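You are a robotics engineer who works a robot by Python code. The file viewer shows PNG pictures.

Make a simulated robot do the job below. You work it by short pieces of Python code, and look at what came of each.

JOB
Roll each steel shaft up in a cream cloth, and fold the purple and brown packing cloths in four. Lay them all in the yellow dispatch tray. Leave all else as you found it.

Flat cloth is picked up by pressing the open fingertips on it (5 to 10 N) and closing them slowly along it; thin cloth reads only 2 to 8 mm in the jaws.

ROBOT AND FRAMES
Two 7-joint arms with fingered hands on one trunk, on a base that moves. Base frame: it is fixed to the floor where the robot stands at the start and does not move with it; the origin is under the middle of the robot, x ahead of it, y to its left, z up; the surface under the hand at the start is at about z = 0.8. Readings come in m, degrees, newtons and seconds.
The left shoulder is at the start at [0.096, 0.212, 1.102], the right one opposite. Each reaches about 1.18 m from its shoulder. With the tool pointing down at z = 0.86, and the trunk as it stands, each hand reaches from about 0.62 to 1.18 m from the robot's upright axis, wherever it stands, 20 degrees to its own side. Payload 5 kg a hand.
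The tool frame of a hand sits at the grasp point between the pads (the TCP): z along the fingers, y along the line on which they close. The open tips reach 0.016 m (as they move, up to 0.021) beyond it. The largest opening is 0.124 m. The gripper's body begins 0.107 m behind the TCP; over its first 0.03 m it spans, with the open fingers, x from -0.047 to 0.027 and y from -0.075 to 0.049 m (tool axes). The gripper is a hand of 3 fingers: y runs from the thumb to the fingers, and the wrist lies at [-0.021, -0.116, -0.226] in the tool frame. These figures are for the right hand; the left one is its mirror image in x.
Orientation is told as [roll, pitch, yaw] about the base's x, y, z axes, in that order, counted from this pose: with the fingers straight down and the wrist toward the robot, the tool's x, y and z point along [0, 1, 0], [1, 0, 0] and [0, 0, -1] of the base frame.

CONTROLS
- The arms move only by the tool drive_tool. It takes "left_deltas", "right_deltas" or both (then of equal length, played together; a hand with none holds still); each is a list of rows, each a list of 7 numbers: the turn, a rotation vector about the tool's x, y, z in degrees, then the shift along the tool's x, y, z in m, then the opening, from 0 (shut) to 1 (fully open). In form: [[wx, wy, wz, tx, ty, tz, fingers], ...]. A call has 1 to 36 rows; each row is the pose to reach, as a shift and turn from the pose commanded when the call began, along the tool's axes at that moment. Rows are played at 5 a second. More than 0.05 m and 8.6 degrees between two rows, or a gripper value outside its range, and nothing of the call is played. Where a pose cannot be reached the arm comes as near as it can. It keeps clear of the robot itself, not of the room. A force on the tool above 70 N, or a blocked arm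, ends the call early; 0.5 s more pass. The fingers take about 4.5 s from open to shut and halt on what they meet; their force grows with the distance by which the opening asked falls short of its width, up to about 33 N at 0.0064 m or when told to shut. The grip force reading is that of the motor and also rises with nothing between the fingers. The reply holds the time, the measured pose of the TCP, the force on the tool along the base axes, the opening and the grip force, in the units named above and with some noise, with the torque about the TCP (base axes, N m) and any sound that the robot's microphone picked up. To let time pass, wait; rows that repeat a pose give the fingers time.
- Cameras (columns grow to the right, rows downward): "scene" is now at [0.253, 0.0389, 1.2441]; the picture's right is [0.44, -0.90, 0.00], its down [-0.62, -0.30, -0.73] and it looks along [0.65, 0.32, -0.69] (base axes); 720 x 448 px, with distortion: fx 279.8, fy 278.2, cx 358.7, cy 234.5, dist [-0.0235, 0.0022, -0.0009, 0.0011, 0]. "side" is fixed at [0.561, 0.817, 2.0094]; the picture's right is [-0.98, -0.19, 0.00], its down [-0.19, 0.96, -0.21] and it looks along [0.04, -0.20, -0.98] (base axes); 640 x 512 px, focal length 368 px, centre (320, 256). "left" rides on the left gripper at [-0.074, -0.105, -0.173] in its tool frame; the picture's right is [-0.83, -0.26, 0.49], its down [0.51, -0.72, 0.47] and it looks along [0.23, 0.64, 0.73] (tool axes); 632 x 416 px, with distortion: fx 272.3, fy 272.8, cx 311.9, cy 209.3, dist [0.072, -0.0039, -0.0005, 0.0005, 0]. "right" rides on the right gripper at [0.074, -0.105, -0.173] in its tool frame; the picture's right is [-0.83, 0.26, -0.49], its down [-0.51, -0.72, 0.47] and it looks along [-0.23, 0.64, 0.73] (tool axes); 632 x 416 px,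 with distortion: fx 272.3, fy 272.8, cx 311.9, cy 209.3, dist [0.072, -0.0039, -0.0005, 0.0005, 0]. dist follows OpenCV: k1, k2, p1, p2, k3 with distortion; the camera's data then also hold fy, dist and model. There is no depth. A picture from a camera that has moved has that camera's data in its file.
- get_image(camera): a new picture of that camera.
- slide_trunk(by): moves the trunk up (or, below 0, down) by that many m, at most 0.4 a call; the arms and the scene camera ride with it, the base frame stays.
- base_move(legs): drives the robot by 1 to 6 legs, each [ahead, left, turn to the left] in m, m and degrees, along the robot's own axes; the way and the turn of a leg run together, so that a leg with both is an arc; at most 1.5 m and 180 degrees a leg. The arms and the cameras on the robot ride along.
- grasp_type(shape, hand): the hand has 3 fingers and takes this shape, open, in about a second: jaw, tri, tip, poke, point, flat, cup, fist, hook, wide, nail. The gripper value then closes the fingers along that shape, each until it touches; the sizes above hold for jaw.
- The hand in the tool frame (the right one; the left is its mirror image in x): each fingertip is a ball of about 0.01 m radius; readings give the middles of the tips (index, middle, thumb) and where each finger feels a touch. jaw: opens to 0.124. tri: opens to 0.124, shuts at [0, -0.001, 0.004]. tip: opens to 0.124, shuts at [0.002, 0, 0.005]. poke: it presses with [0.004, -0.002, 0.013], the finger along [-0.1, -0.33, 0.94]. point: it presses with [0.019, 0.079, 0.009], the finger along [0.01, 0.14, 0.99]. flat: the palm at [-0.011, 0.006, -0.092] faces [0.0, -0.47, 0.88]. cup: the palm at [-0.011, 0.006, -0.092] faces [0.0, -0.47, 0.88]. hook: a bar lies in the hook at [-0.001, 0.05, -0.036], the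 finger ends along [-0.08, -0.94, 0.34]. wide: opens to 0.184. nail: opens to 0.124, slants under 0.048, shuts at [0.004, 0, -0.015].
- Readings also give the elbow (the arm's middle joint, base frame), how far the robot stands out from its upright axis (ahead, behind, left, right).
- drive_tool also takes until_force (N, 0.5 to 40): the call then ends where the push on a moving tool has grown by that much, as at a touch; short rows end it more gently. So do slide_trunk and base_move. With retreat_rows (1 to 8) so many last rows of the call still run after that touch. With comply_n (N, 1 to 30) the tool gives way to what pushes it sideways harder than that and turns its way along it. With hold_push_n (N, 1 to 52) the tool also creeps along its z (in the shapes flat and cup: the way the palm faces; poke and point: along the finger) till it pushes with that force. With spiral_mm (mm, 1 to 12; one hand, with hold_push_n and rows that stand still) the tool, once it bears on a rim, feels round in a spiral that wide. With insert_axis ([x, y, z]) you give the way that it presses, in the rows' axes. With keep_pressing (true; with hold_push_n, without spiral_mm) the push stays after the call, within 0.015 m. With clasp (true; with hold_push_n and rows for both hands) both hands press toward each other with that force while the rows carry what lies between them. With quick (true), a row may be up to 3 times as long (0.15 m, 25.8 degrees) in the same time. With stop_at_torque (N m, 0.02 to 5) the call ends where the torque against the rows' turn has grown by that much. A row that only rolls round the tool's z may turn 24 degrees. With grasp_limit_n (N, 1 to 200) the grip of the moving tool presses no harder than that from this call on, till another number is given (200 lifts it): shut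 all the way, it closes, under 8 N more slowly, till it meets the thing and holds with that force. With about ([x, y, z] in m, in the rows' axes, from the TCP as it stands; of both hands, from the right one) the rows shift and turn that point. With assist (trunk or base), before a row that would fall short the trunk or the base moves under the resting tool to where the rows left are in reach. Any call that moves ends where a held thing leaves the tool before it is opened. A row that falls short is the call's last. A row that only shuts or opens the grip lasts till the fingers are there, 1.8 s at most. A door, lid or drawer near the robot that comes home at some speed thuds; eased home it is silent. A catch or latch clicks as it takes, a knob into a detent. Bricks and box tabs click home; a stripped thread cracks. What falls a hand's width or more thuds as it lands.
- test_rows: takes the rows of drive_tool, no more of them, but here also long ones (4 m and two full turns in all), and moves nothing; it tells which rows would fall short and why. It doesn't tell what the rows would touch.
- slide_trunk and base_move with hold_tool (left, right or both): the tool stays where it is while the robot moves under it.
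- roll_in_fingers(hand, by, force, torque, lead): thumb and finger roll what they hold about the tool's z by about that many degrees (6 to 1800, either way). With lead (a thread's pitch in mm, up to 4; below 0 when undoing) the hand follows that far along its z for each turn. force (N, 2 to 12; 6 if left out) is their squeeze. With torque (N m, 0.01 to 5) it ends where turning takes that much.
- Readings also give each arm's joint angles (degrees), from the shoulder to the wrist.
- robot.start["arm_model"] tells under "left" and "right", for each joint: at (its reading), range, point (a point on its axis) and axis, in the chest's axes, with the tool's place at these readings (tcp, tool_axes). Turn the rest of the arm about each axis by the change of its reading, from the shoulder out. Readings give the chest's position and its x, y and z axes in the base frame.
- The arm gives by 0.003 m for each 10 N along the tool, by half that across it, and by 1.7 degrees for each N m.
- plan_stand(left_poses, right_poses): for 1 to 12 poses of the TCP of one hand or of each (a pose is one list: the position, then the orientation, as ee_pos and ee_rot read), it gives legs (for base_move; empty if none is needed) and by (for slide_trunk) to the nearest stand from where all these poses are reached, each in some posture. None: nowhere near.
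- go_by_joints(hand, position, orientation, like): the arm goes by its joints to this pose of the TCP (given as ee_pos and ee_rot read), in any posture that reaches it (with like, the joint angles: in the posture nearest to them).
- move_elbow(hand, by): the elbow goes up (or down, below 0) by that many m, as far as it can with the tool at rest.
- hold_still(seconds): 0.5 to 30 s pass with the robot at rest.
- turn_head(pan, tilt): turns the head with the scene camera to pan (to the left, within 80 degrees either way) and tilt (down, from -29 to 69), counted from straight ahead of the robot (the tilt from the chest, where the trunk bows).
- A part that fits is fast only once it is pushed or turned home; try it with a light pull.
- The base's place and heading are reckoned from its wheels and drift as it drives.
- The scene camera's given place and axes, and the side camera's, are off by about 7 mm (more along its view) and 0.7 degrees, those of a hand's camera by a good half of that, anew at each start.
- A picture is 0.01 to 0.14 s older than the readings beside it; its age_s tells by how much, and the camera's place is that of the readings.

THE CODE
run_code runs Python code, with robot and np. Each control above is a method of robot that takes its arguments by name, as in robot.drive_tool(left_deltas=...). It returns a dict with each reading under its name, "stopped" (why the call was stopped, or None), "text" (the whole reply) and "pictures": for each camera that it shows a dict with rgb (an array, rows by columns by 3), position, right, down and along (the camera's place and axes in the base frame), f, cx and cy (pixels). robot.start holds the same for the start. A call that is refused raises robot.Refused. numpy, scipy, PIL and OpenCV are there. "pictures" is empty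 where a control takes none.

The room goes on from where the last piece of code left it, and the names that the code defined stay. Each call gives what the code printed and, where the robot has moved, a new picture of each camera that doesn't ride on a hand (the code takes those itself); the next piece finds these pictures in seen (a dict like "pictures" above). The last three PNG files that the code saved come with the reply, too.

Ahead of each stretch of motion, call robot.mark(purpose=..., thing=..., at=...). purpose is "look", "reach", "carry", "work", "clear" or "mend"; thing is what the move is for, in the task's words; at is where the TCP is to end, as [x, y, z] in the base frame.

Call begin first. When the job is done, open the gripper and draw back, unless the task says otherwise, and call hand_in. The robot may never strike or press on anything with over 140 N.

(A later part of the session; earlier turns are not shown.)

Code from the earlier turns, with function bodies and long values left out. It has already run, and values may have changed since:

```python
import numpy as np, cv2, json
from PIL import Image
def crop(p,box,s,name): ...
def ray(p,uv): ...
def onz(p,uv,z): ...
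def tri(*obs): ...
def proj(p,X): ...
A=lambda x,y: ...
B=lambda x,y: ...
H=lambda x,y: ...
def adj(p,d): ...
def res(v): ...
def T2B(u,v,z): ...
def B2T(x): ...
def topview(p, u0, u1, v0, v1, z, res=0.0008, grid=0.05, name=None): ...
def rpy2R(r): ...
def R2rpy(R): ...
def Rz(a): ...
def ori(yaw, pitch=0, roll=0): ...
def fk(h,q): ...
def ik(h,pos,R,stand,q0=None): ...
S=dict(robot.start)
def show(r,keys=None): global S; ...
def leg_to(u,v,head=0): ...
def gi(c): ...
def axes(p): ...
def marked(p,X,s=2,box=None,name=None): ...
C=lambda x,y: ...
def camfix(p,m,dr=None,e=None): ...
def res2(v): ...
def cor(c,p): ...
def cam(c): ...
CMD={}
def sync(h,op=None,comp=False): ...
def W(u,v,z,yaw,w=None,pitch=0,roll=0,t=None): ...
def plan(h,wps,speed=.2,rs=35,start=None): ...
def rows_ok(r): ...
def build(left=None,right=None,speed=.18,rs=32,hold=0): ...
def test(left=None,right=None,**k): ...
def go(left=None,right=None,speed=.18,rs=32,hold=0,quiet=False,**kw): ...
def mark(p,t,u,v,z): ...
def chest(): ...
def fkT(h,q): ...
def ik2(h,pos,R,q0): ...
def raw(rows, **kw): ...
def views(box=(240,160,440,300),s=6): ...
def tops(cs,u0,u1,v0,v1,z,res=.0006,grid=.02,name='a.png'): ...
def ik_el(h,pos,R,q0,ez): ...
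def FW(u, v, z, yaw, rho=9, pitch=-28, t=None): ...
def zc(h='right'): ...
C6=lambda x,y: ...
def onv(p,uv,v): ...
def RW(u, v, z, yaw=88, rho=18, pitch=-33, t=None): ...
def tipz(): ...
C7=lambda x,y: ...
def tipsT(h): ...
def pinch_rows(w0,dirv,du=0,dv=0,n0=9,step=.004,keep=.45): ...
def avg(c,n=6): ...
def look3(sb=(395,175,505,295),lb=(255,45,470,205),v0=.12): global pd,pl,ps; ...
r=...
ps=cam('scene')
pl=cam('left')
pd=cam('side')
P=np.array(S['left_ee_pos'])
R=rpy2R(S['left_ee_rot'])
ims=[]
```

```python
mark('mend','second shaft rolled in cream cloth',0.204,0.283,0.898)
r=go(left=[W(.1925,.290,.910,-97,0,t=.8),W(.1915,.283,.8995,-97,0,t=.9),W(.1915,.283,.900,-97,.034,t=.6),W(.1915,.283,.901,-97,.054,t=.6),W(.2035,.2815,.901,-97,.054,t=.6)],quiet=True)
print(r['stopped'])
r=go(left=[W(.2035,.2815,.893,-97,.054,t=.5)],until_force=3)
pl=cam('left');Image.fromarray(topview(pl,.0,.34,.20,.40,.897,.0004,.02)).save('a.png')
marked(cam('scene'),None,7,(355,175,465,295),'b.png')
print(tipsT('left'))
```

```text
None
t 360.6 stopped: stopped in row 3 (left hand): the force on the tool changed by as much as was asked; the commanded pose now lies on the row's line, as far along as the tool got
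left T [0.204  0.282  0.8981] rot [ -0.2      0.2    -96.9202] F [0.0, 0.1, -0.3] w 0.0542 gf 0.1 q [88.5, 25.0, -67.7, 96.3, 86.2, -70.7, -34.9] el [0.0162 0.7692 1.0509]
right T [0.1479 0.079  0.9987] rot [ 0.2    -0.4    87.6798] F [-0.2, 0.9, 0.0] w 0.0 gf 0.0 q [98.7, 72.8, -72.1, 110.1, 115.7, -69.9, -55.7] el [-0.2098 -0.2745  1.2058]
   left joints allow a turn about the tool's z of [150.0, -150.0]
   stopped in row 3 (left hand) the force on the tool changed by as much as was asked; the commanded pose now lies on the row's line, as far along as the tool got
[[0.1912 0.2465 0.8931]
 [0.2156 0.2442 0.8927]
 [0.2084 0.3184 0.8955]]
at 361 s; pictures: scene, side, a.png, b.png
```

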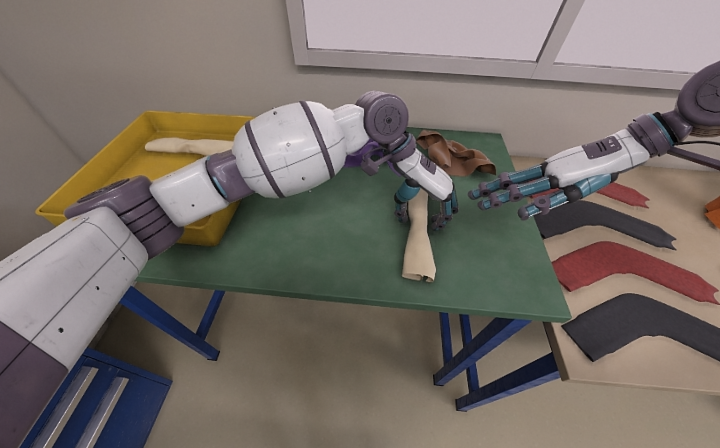

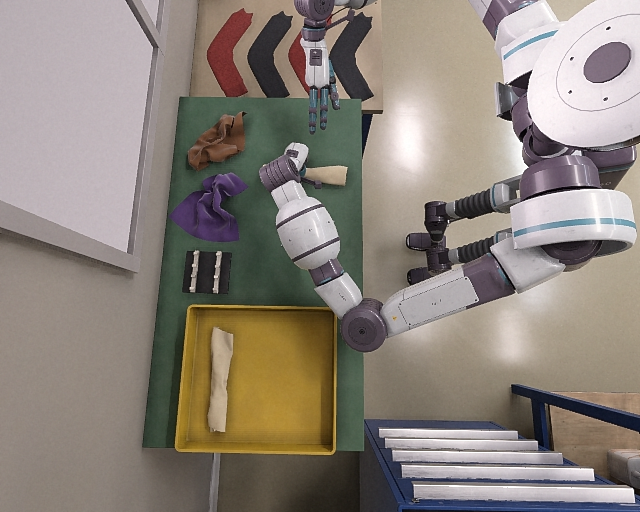

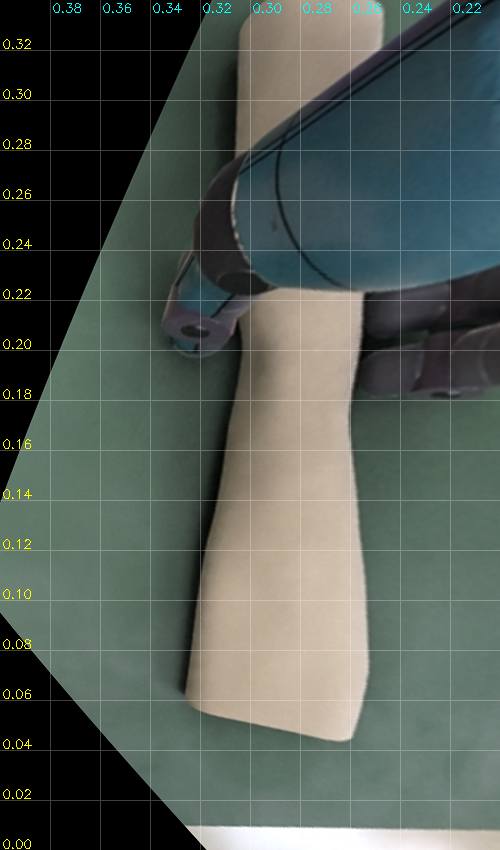

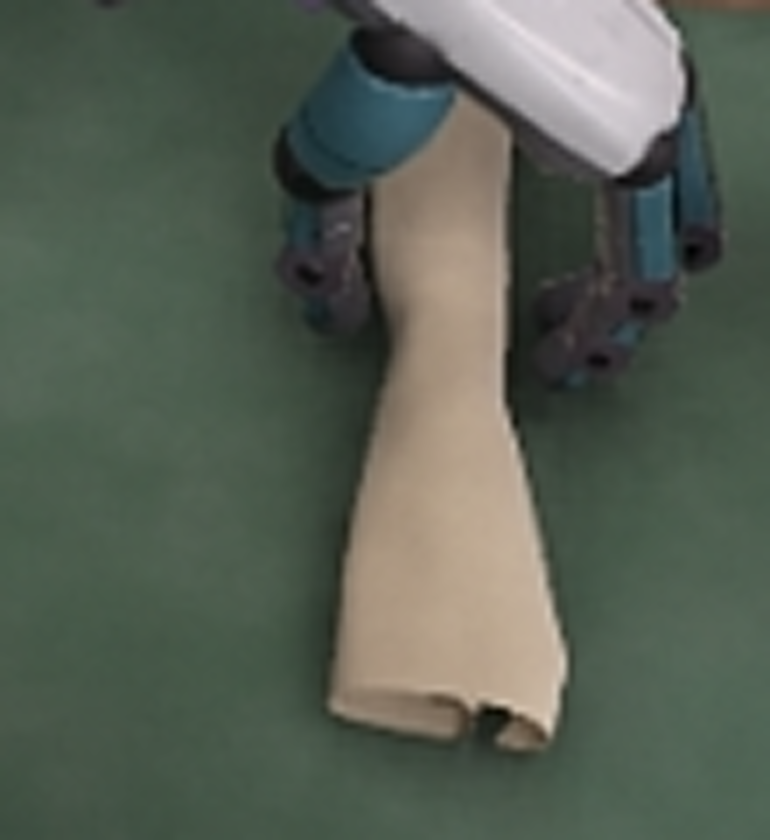

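```python
r=raw({'left':[(0,.001,0,w) for w in (.048,.040,.032,.024,.016,.008,0,0,0,0)]},hold_push_n=3)
print(S['left_touch'],S['left_fingertips'],S['left_ft_torque'])
if r['stopped'] is None:
    mark('carry','second shaft rolled in cream cloth',0.365,0.93,0.902)
    p=B2T(CMD['left'][0])
    r=go(left=[W(p[0],p[1],.930,-97,0,t=1.4)],hold=2)
    print(S['left_touch'],S['left_fingertips'],S['left_ft_torque'])
ps=cam('scene');pl=cam('left')
P=np.array(S['left_ee_pos']);R=rpy2R(S['left_ee_rot'])
ims=[]
for tilt in (-6,0,8):
    d=np.cos(np.radians(tilt))*R[:,0]+np.sin(np.radians(tilt))*R[:,2]
    X=[P+R@np.array([0,0,.004])+d*s for s in np.arange(-.14,.141,.02)]
    ims.append(np.vstack([marked(pl,X,1.5,(170,110,520,410)),marked(ps,X,525/100,(370,170,470,280))[:,:525]]))
Image.fromarray(np.hstack(ims)).save('a.png')
```

```text
t 363.6 stopped: None
left T [0.2039 0.2827 0.8974] rot [ -0.2      0.1    -96.9202] F [1.1, -0.1, 3.2] w 0.0286 gf 32.7 q [88.4, 25.1, -67.6, 96.3, 86.2, -70.6, -34.9] el [0.0151 0.7694 1.0501]
right T [0.1477 0.0791 0.9989] rot [ 0.2    -0.4    87.6798] F [0.1, 1.0, -0.1] w 0.0 gf 0.1 q [98.7, 72.8, -72.1, 110.1, 115.7, -69.9, -55.7] el [-0.2098 -0.2745  1.2058]
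   left_mean force [0.47, 0.05, 2.94]
   left_touch [[-0.0142, 0.0242, 0.0143], None, [-0.0056, -0.0251, 0.014]]
   right_mean force [-0.02, 0.81, -0.13]
   left joints allow a turn about the tool's z of [150.0, -150.0]
[[-0.0142, 0.0242, 0.0143], None, [-0.0056, -0.0251, 0.014]] [[-0.0095, 0.0234, 0.0047], [0.0161, 0.0251, 0.0032], [-0.0006, -0.0221, 0.0036]] [-0.21, 0.06, -0.03]
t 365.6 stopped: None
left T [0.2047 0.2828 0.929 ] rot [ -0.2      0.3    -96.9202] F [0.0, -0.1, -7.5] w 0.0239 gf 32.6 q [90.2, 24.9, -66.4, 97.2, 87.3, -72.7, -33.3] el [0.0222 0.769  1.064 ]
right T [0.1484 0.0789 0.9985] rot [ 0.2    -0.4    87.6798] F [-0.1, 0.8, -0.4] w 0.0 gf 0.1 q [98.7, 72.8, -72.1, 110.1, 115.7, -69.9, -55.7] el [-0.2098 -0.2745  1.2058]
   left_mean force [-0.06, -0.13, -7.49]
   left_touch [[-0.0084, 0.0155, 0.0058], None, [-0.0008, -0.0129, 0.0031]]
   right_mean force [0.02, 0.57, -0.26]
   left joints allow a turn about the tool's z of [150.0, -180.0]
[[-0.0084, 0.0155, 0.0058], None, [-0.0008, -0.0129, 0.0031]] [[-0.0083, 0.024, 0.0049], [0.0162, 0.0241, 0.0048], [-0.0003, -0.0229, 0.0037]] [-0.08, 0.03, -0.01]
at 366 s; pictures: scene, side, a.png
```

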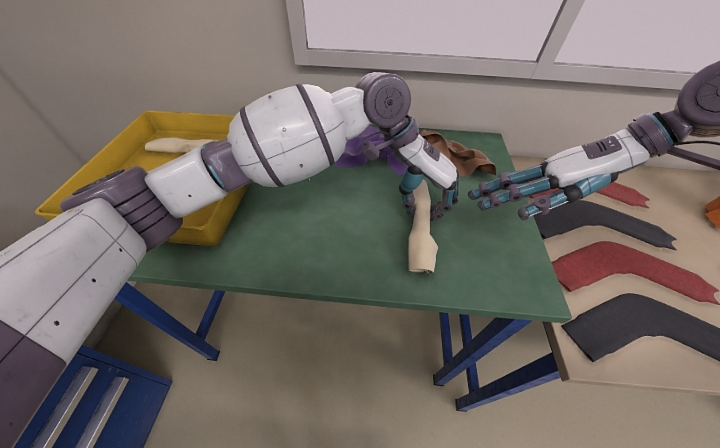

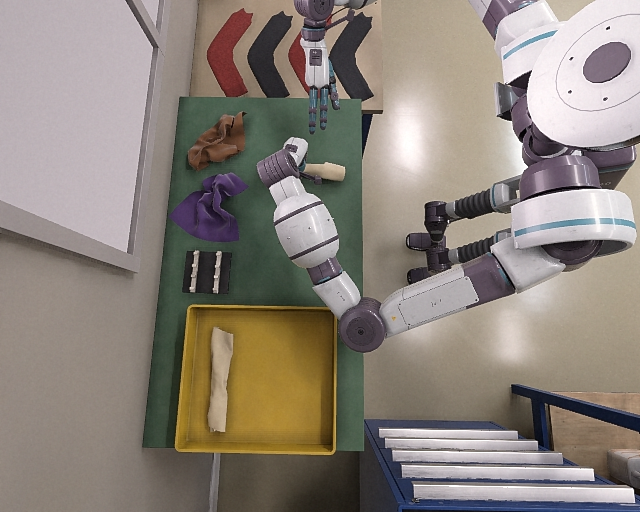

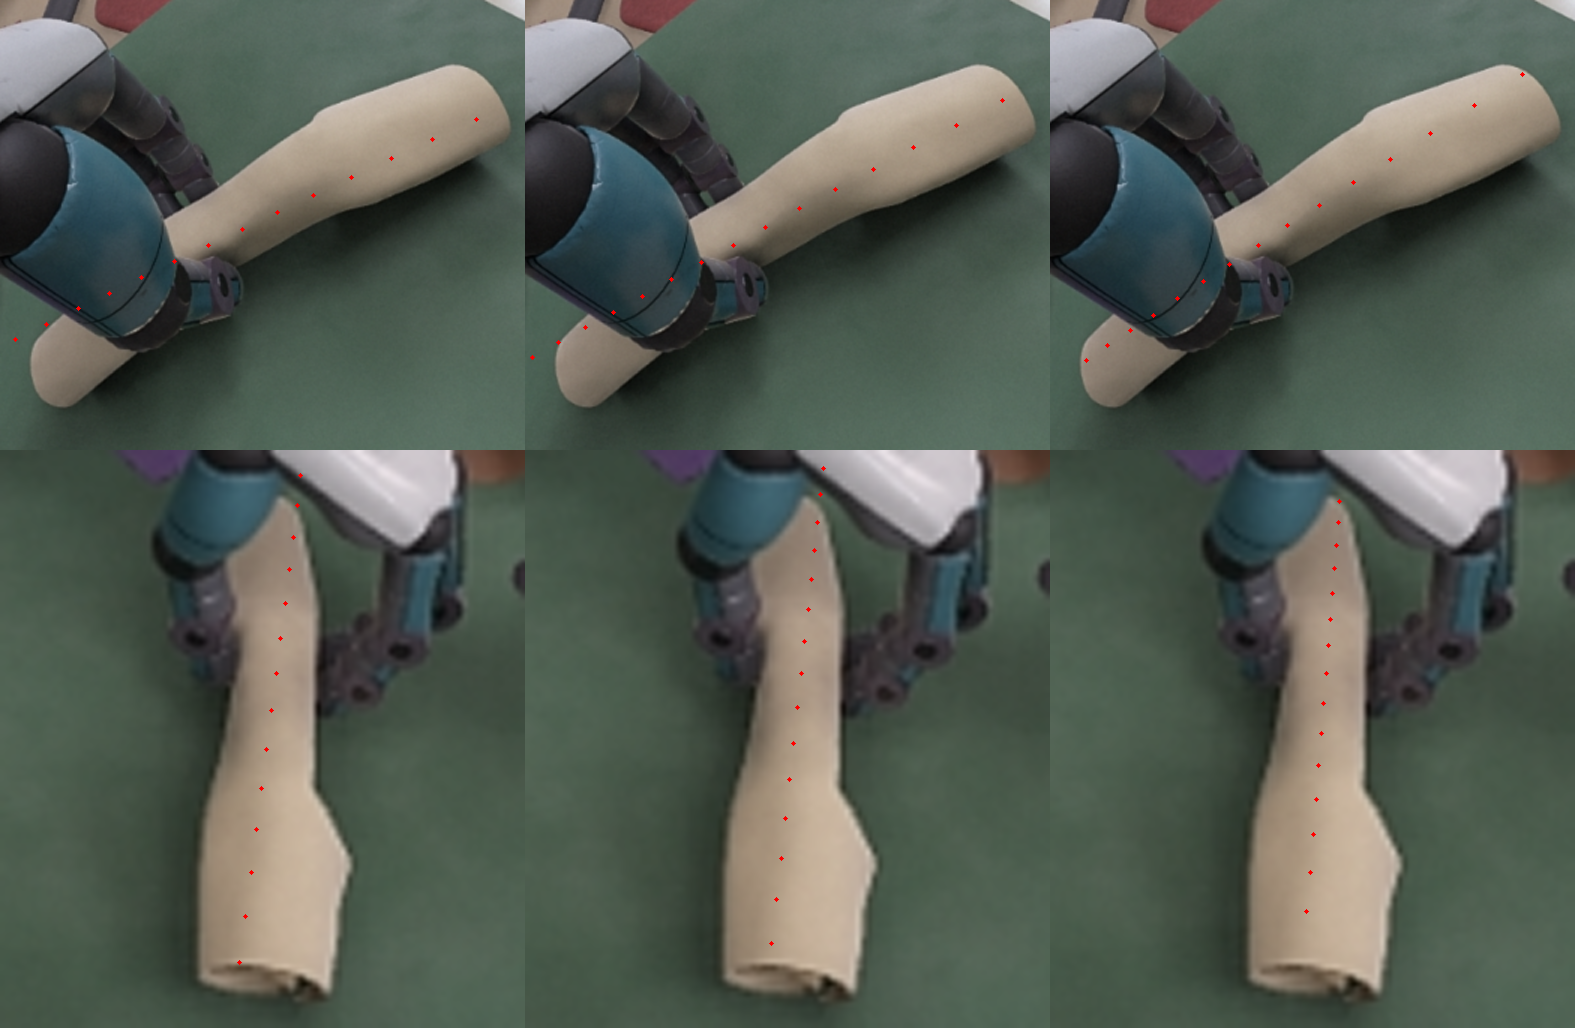

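```python
Image.fromarray(topview(avg('side'),.06,.54,.70,1.14,.895,.0006,.02)).save('c.png')
wl=[W(.21,.32,.965,-96,0,t=.9),W(.245,.56,1.035,-80,0,t=1.7),W(.295,.79,1.055,-42,0,t=1.7),W(.31,.918,1.04,-4,0,t=1.6),W(.312,.925,.962,0,0,t=1.2)]
r=go(left=wl)
print(S['left_touch'],S['left_fingertips'],S['left_ft_torque'])
marked(cam('scene'),None,5,(90,90,290,250),'a.png');marked(cam('left'),None,2,None,'b.png')
```

```text
t 373.9 stopped: None
left T [0.3138 0.9248 0.9642] rot [ 0.3     0.1    -0.3202] F [0.2, -0.2, -7.2] w 0.0214 gf 32.9 q [82.9, 72.6, -55.1, 93.5, 68.5, -58.2, 20.1] el [-0.2337  1.0432  1.1711]
right T [0.1482 0.0793 0.9987] rot [ 0.2    -0.4    87.6798] F [0.1, 0.8, 0.1] w 0.0 gf 0.0 q [98.7, 72.8, -72.1, 110.1, 115.7, -69.8, -55.7] el [-0.2098 -0.2745  1.2058]
   left_touch [[-0.0096, 0.0155, 0.0057], None, [-0.0017, -0.0136, 0.0047]]
   left joints allow a turn about the tool's z of [170.0, -160.0]
[[-0.0096, 0.0155, 0.0057], None, [-0.0017, -0.0136, 0.0047]] [[-0.0091, 0.0235, 0.0057], [0.0158, 0.0221, 0.0049], [-0.0011, -0.0242, 0.0038]] [-0.03, -0.02, -0.02]
at 374 s; pictures: scene, side, c.png, a.png, b.png
```

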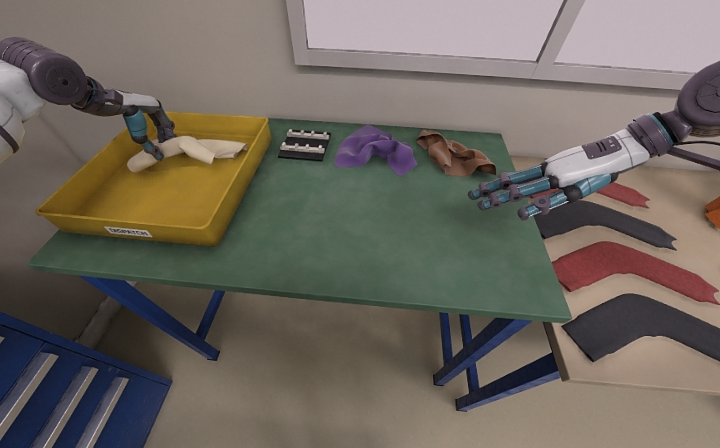

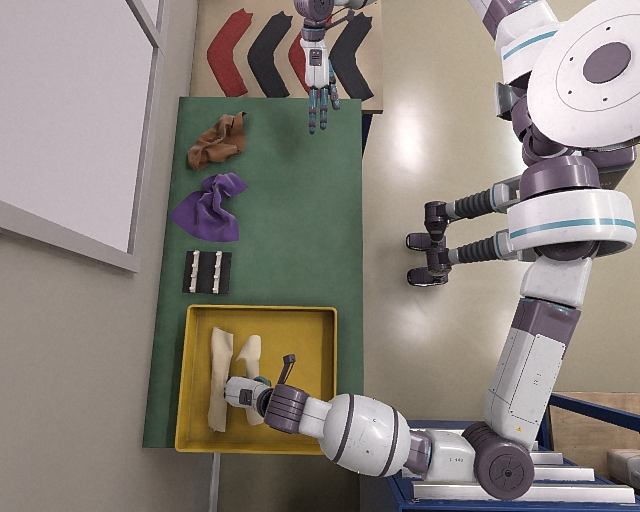

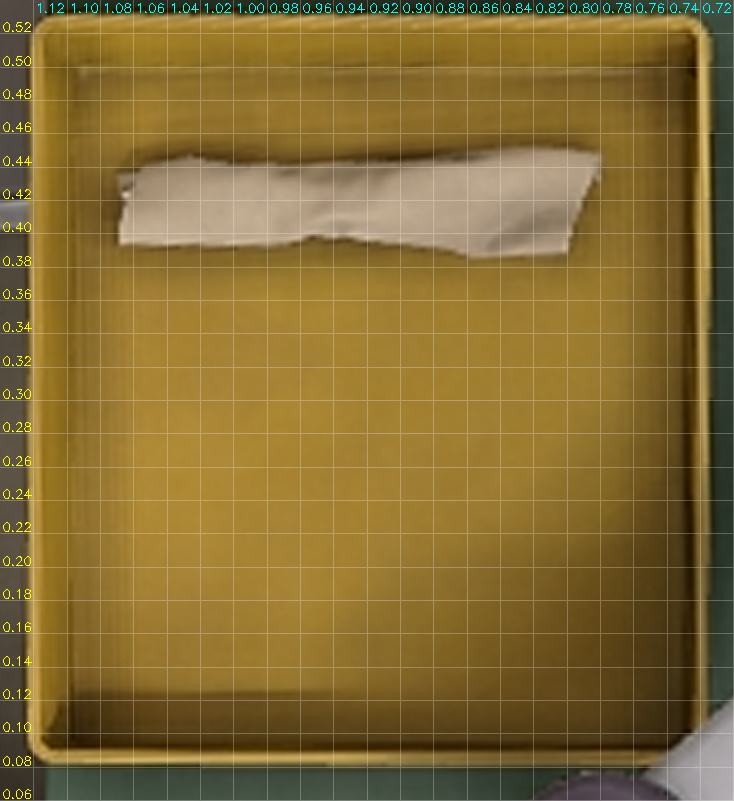

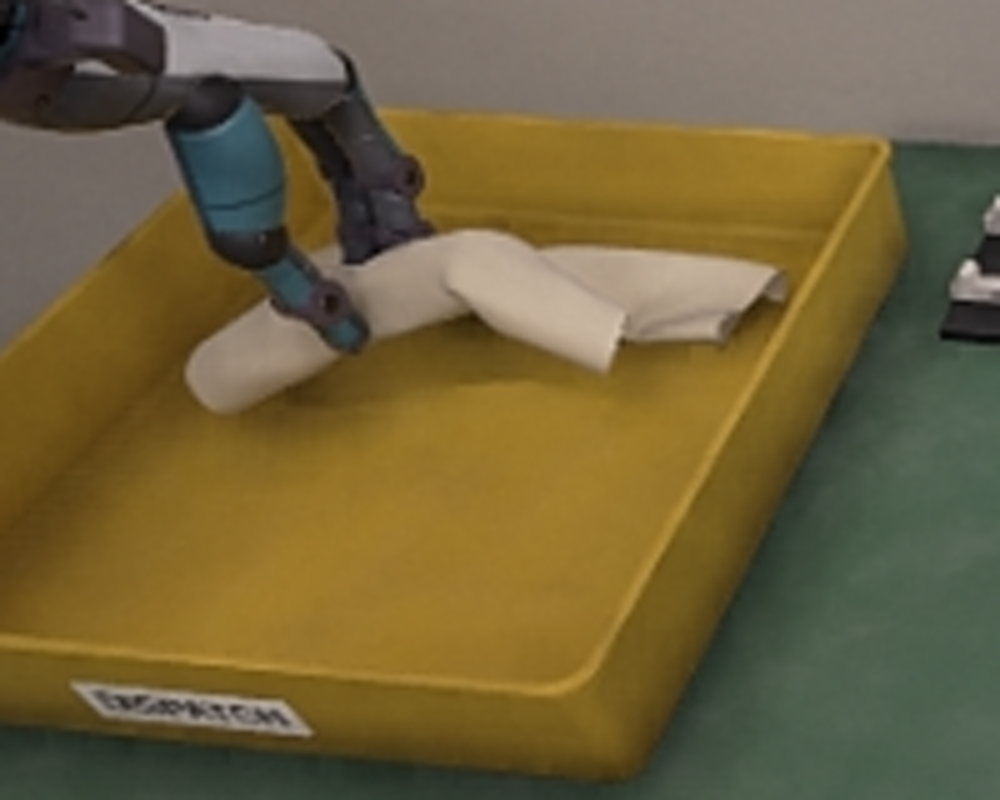

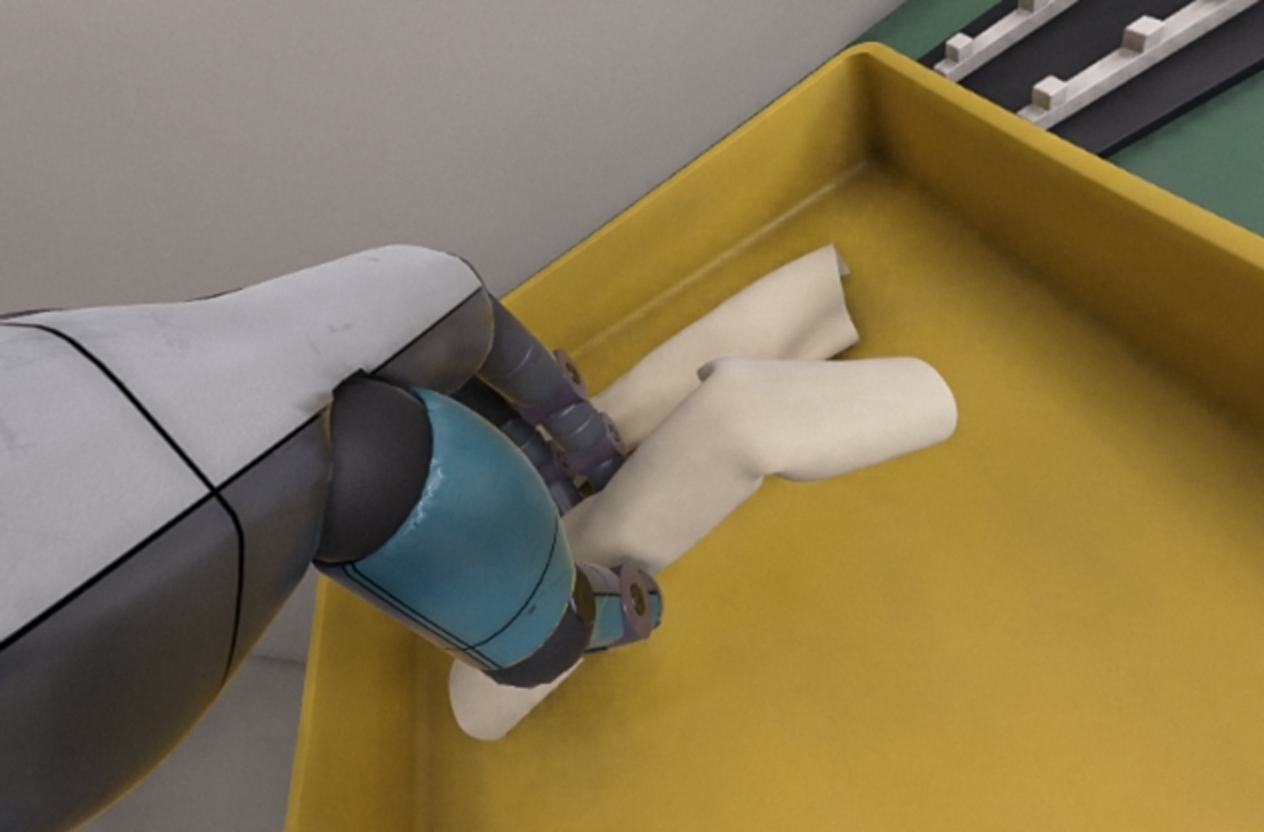

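```python
r=go(left=[W(.316,.926,.935,0,0,roll=13,t=1.0),W(.342,.928,.911,0,0,roll=14,t=1.1)],quiet=True)
print(r['stopped'],S['left_ft_force'])
r=go(left=[W(.347,.928,.895,0,0,roll=12,t=1.0)],until_force=4)
print(S['left_touch'],S['left_fingertips'],S['left_ft_torque'])
marked(cam('scene'),None,5,(90,90,290,250),'a.png');marked(cam('left'),None,2,None,'b.png')
```

```text
None [0.0, -0.8, -6.8]
t 378.8 stopped: stopped in row 5 (left hand): the force on the tool changed by as much as was asked; the commanded pose now lies on the row's line, as far along as the tool got
left T [0.3473 0.9285 0.9042] rot [13.3     0.2    -0.3202] F [0.4, -0.6, -4.1] w 0.022 gf 33.1 q [83.1, 66.3, -59.8, 90.8, 51.0, -59.6, 23.3] el [-0.193   1.0208  1.1419]
right T [0.1481 0.0792 0.9985] rot [ 0.2    -0.4    87.6798] F [0.0, 0.6, -0.2] w 0.0 gf 0.1 q [98.7, 72.8, -72.1, 110.1, 115.7, -69.9, -55.6] el [-0.2099 -0.2744  1.2051]
   left_touch [[-0.0087, 0.0145, 0.0043], [0.0144, 0.0131, 0.0059], [-0.0019, -0.014, 0.0043]]
   left joints allow a turn about the tool's z of [170.0, -160.0]
   stopped in row 5 (left hand) the force on the tool changed by as much as was asked; the commanded pose now lies on the row's line, as far along as the tool got
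[[-0.0087, 0.0145, 0.0043], [0.0144, 0.0131, 0.0059], [-0.0019, -0.014, 0.0043]] [[-0.0091, 0.0235, 0.0057], [0.0162, 0.0209, 0.0036], [-0.002, -0.0234, 0.0043]] [0.13, 0.04, 0.01]
at 379 s; pictures: scene, side, a.png, b.png
```

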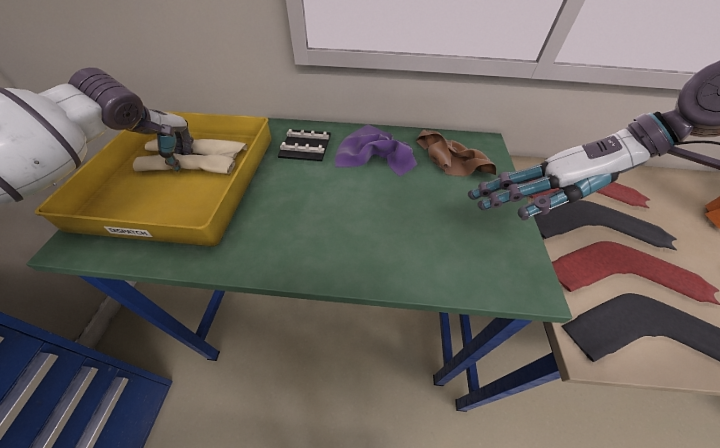

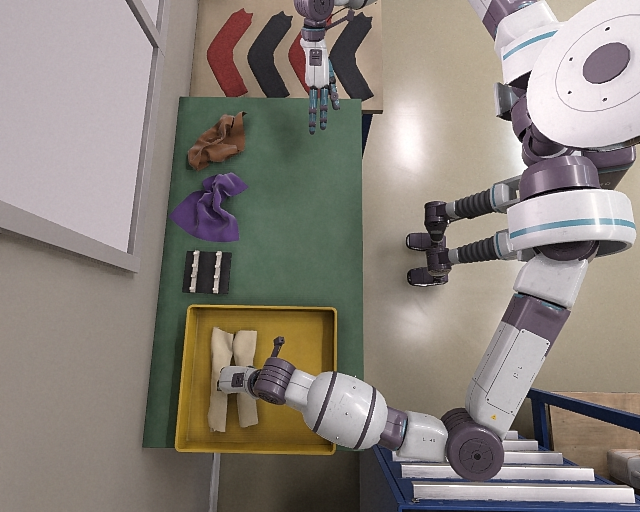

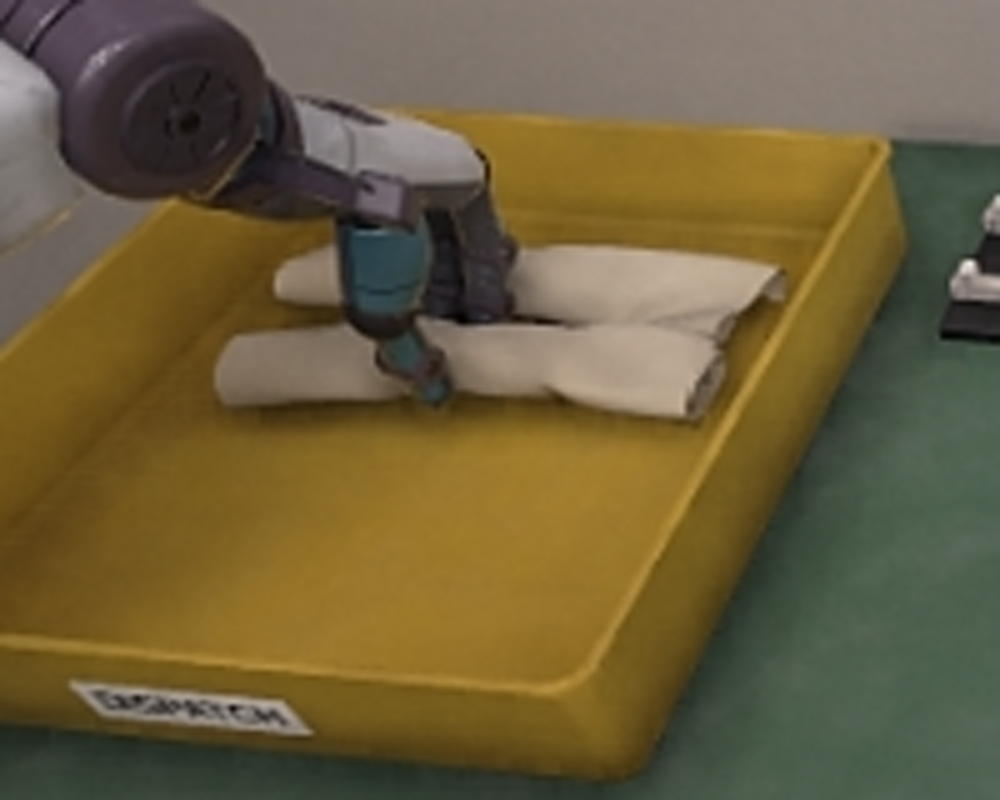

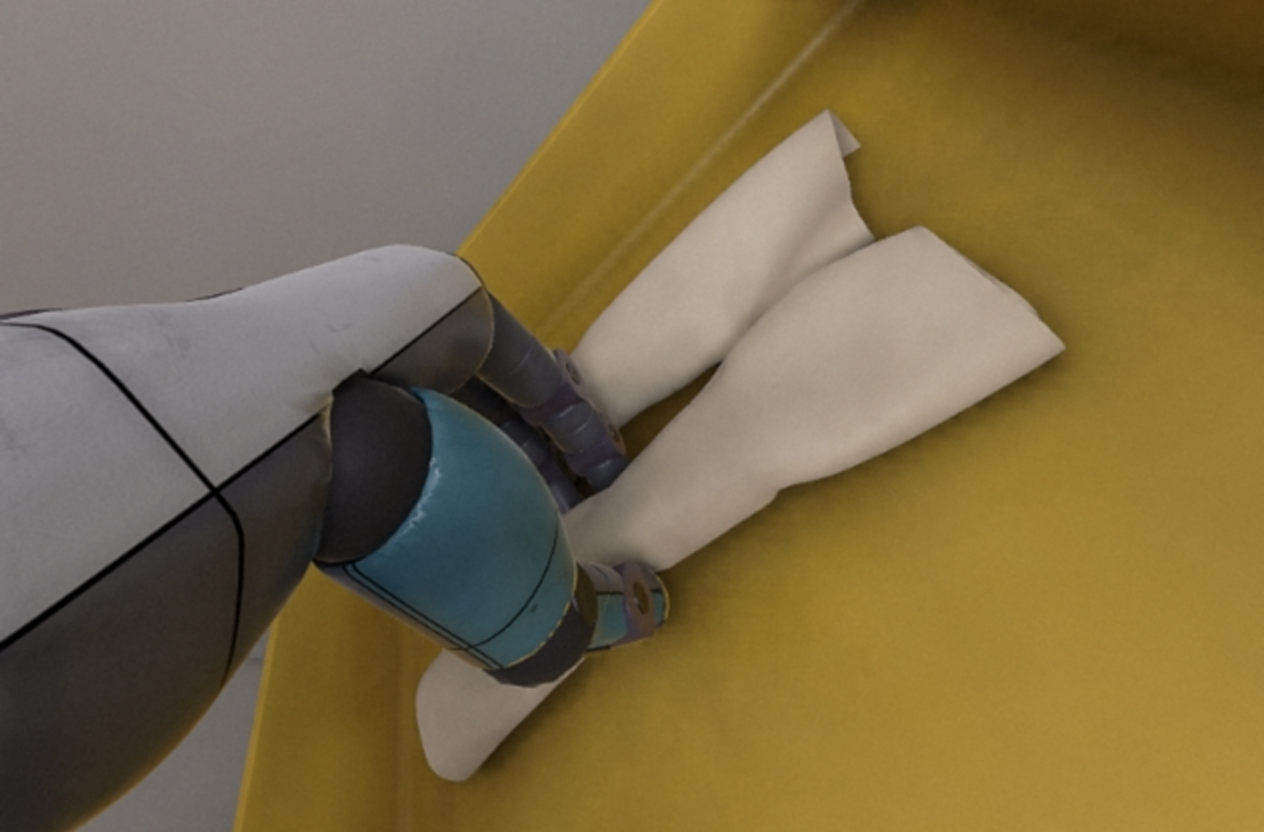

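```python
mark('clear','second shaft rolled in cream cloth',0.34,0.928,1.0)
r=go(left=[W(.3473,.9285,.9022,0,0,roll=9,t=.5),W(.345,.9285,.9025,0,.033,roll=8,t=.6),W(.342,.9285,.9035,0,.050,roll=8,t=.7),W(.340,.925,.95,0,.052,roll=6,t=.7),W(.335,.90,1.0,-5,.056,roll=0,t=.7)])
marked(cam('scene'),None,5,(90,90,290,250),'a.png');marked(cam('left'),None,2,None,'b.png')
ps=avg('scene');pd=avg('side')
Image.fromarray(np.hstack([topview(pd,.33,.65,0,.56,.895,.0005,.02)])).save('c.png')
```

```text
t 383.1 stopped: None
left T [0.3349 0.8983 0.998 ] rot [ 0.8     0.1    -5.1202] F [0.2, -0.3, -1.0] w 0.0544 gf 0.0 q [86.9, 69.1, -54.4, 91.9, 70.3, -62.2, 14.8] el [-0.2052  1.0321  1.1689]
right T [0.148  0.0791 0.9985] rot [ 0.2    -0.4    87.6798] F [0.0, 0.4, 0.0] w 0.0 gf 0.1 q [98.7, 72.8, -72.1, 110.1, 115.7, -69.9, -55.6] el [-0.2099 -0.2744  1.206 ]
   left joints allow a turn about the tool's z of [160.0, -170.0]
at 383 s; pictures: scene, side, a.png, b.png, c.png
```

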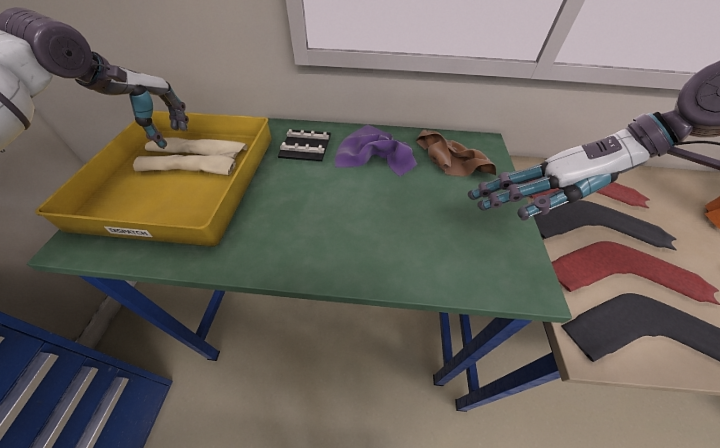

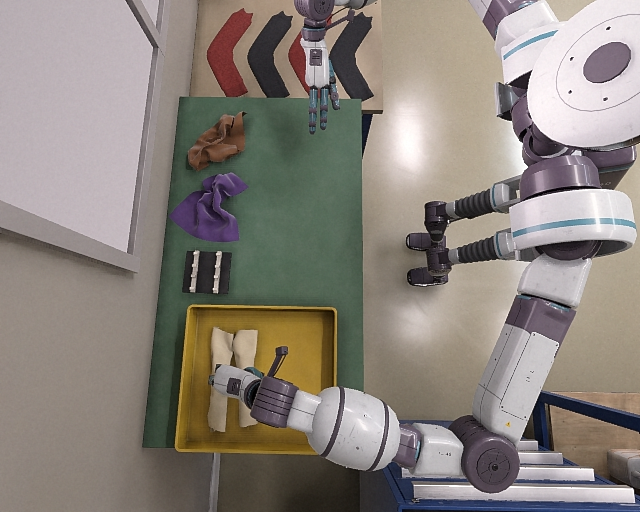

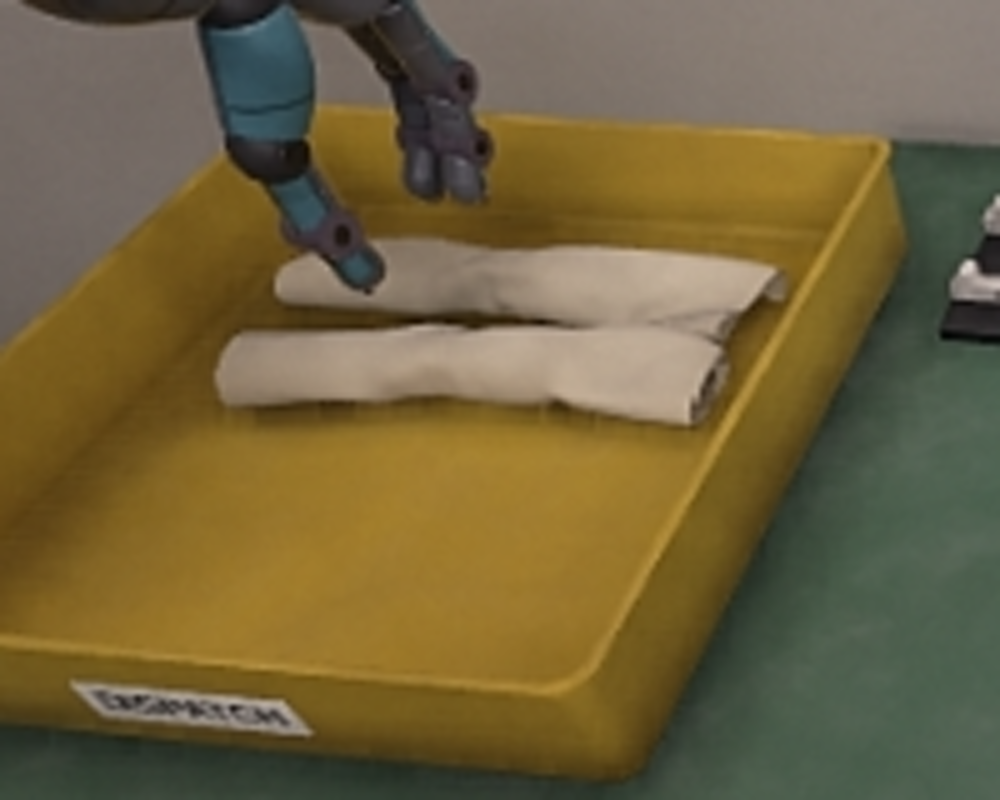

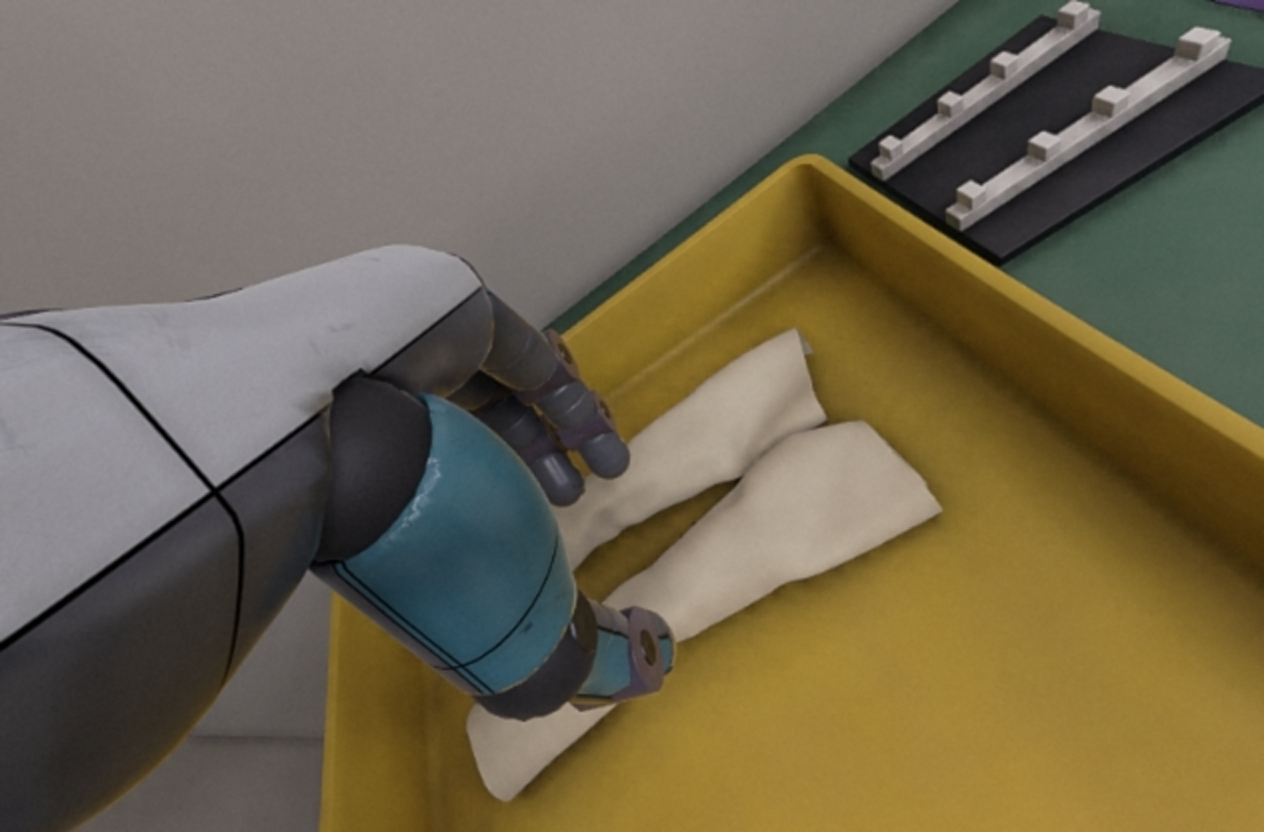

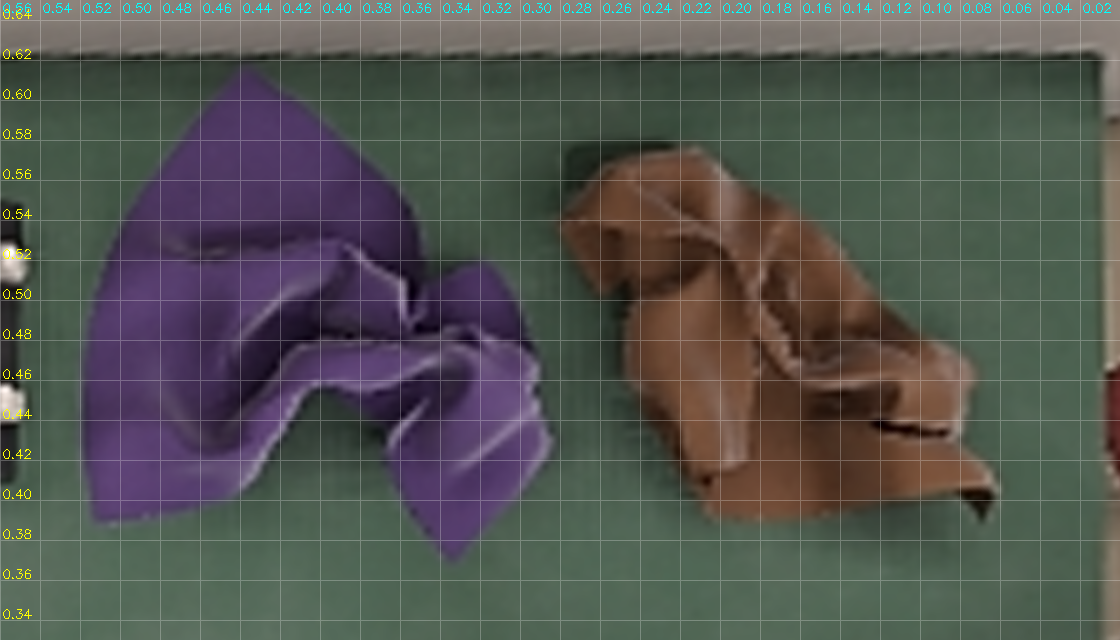

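```python
def TW(u,v,z,yaw=0,w=.044,pitch=0,roll=0,t=None):
    # (u,v,z): middle of the thumb tip
    d=W(u,v,z,yaw,w,pitch,roll,t);d['p']=d['p']-d['R']@np.array([0,-(w/2+.010),.003]);return d
def GW(u,v,z,yaw=0,w=.044,pitch=0,roll=0,t=None):
    # (u,v,z): between the middles of the two finger tips
    d=W(u,v,z,yaw,w,pitch,roll,t);d['p']=d['p']-d['R']@np.array([0,(w/2+.010),.005]);return d
wl=[W(.36,.70,1.03,-5,.044),TW(.412,.49,.96,0,pitch=-12),TW(.412,.49,.892,0,pitch=-18),TW(.27,.505,.892,0,pitch=-18),TW(.27,.505,.892,0),W(.29,.505,1.0,0,0),W(.22,.505,1.12,0,0),W(.36,.505,.91,0,0)]
wr=[W(.28,.2,1.0,45,.044),TW(.40,.335,.96,0,pitch=-12),TW(.40,.335,.892,0,pitch=-18),TW(.27,.30,.892,0,pitch=-18),TW(.27,.30,.892,0),W(.29,.30,1.0,0,0),W(.22,.30,1.12,0,0),W(.36,.30,.91,0,0)]
for a,b in zip(wl,wr):a['t']=b['t']=1.
wl[0]['t']=wr[0]['t']=2
test(wl,wr)
```

```text
79 rows: every row is in reach
left fingertips at the last pose, as now bent (base frame): [[0.875, 0.561, 0.897], [0.871, 0.586, 0.897], [0.799, 0.557, 0.898]]
right fingertips at the last pose, as now bent (base frame): [[0.987, 0.397, 0.939], [1.004, 0.368, 0.933], [0.932, 0.423, 0.968]]
at 383 s; pictures: scene, side
```

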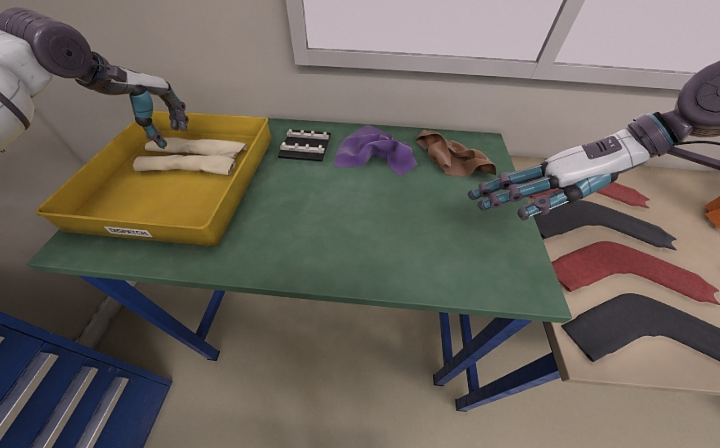

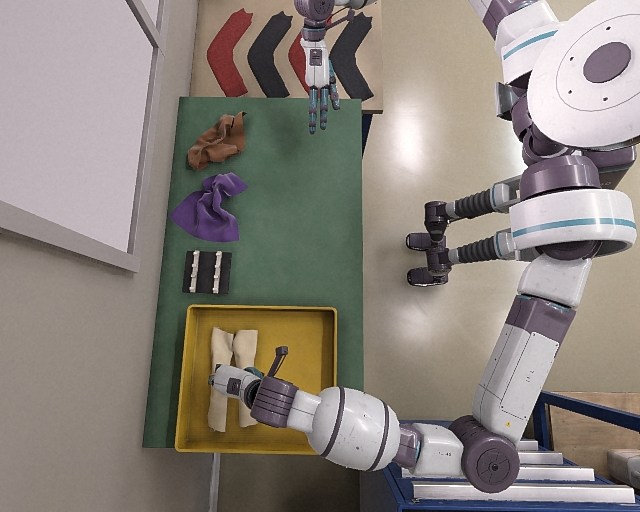

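```python
mark('reach','purple packing cloth',0.43,0.485,0.905)
r=robot.grasp_type(shape='jaw',hand='right');S.update({k:v for k,v in r.items() if k!='pictures'});CMD['right'][2]=1.
wl=[W(.335,.80,1.02,-8,.05,t=.9),W(.37,.60,1.01,-10,.044,pitch=-8,t=1.3),TW(.395,.495,.945,-12,pitch=-18,t=1.2)]
wr=[W(.25,.19,1.0,55,.07,pitch=-6,t=1.7),TW(.38,.328,.945,20,pitch=-18,t=1.7)]
r=go(left=wl,right=wr)
pl=avg('left',3);pr=avg('right',3);ps=avg('scene')
marked(pl,None,2,None,'a.png');marked(pr,None,2,None,'b.png')
Image.fromarray(np.hstack([topview(p,.34,.64,.26,.56,.882,.0005,.02) for p in(pl,pr)])).save('c.png')
```

```text
t 388.7 stopped: None
left T [0.4236 0.4881 0.9494] rot [  0.8    -17.7    -12.5202] F [-0.6, -0.2, 0.0] w 0.0437 gf 0.1 q [85.6, 38.6, -61.8, 99.4, 29.6, -59.9, 46.7] el [-0.0399  0.8704  1.0603]
right T [0.4067 0.3358 0.9564] rot [  0.7    -18.1     19.3798] F [-0.1, 0.6, -0.3] w 0.0446 gf 0.0 q [95.0, 39.7, -74.8, 100.8, 34.2, -53.3, 51.9] el [-0.013  -0.1055  1.1127]
   left joints allow a turn about the tool's z of [200.0, -130.0]
   right joints allow a turn about the tool's z of [130.0, -200.0]
!! off left [-0.0002 -0.0008 -0.0083] 0.8634068142974657
at 389 s; pictures: scene, side, a.png, b.png, c.png
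```

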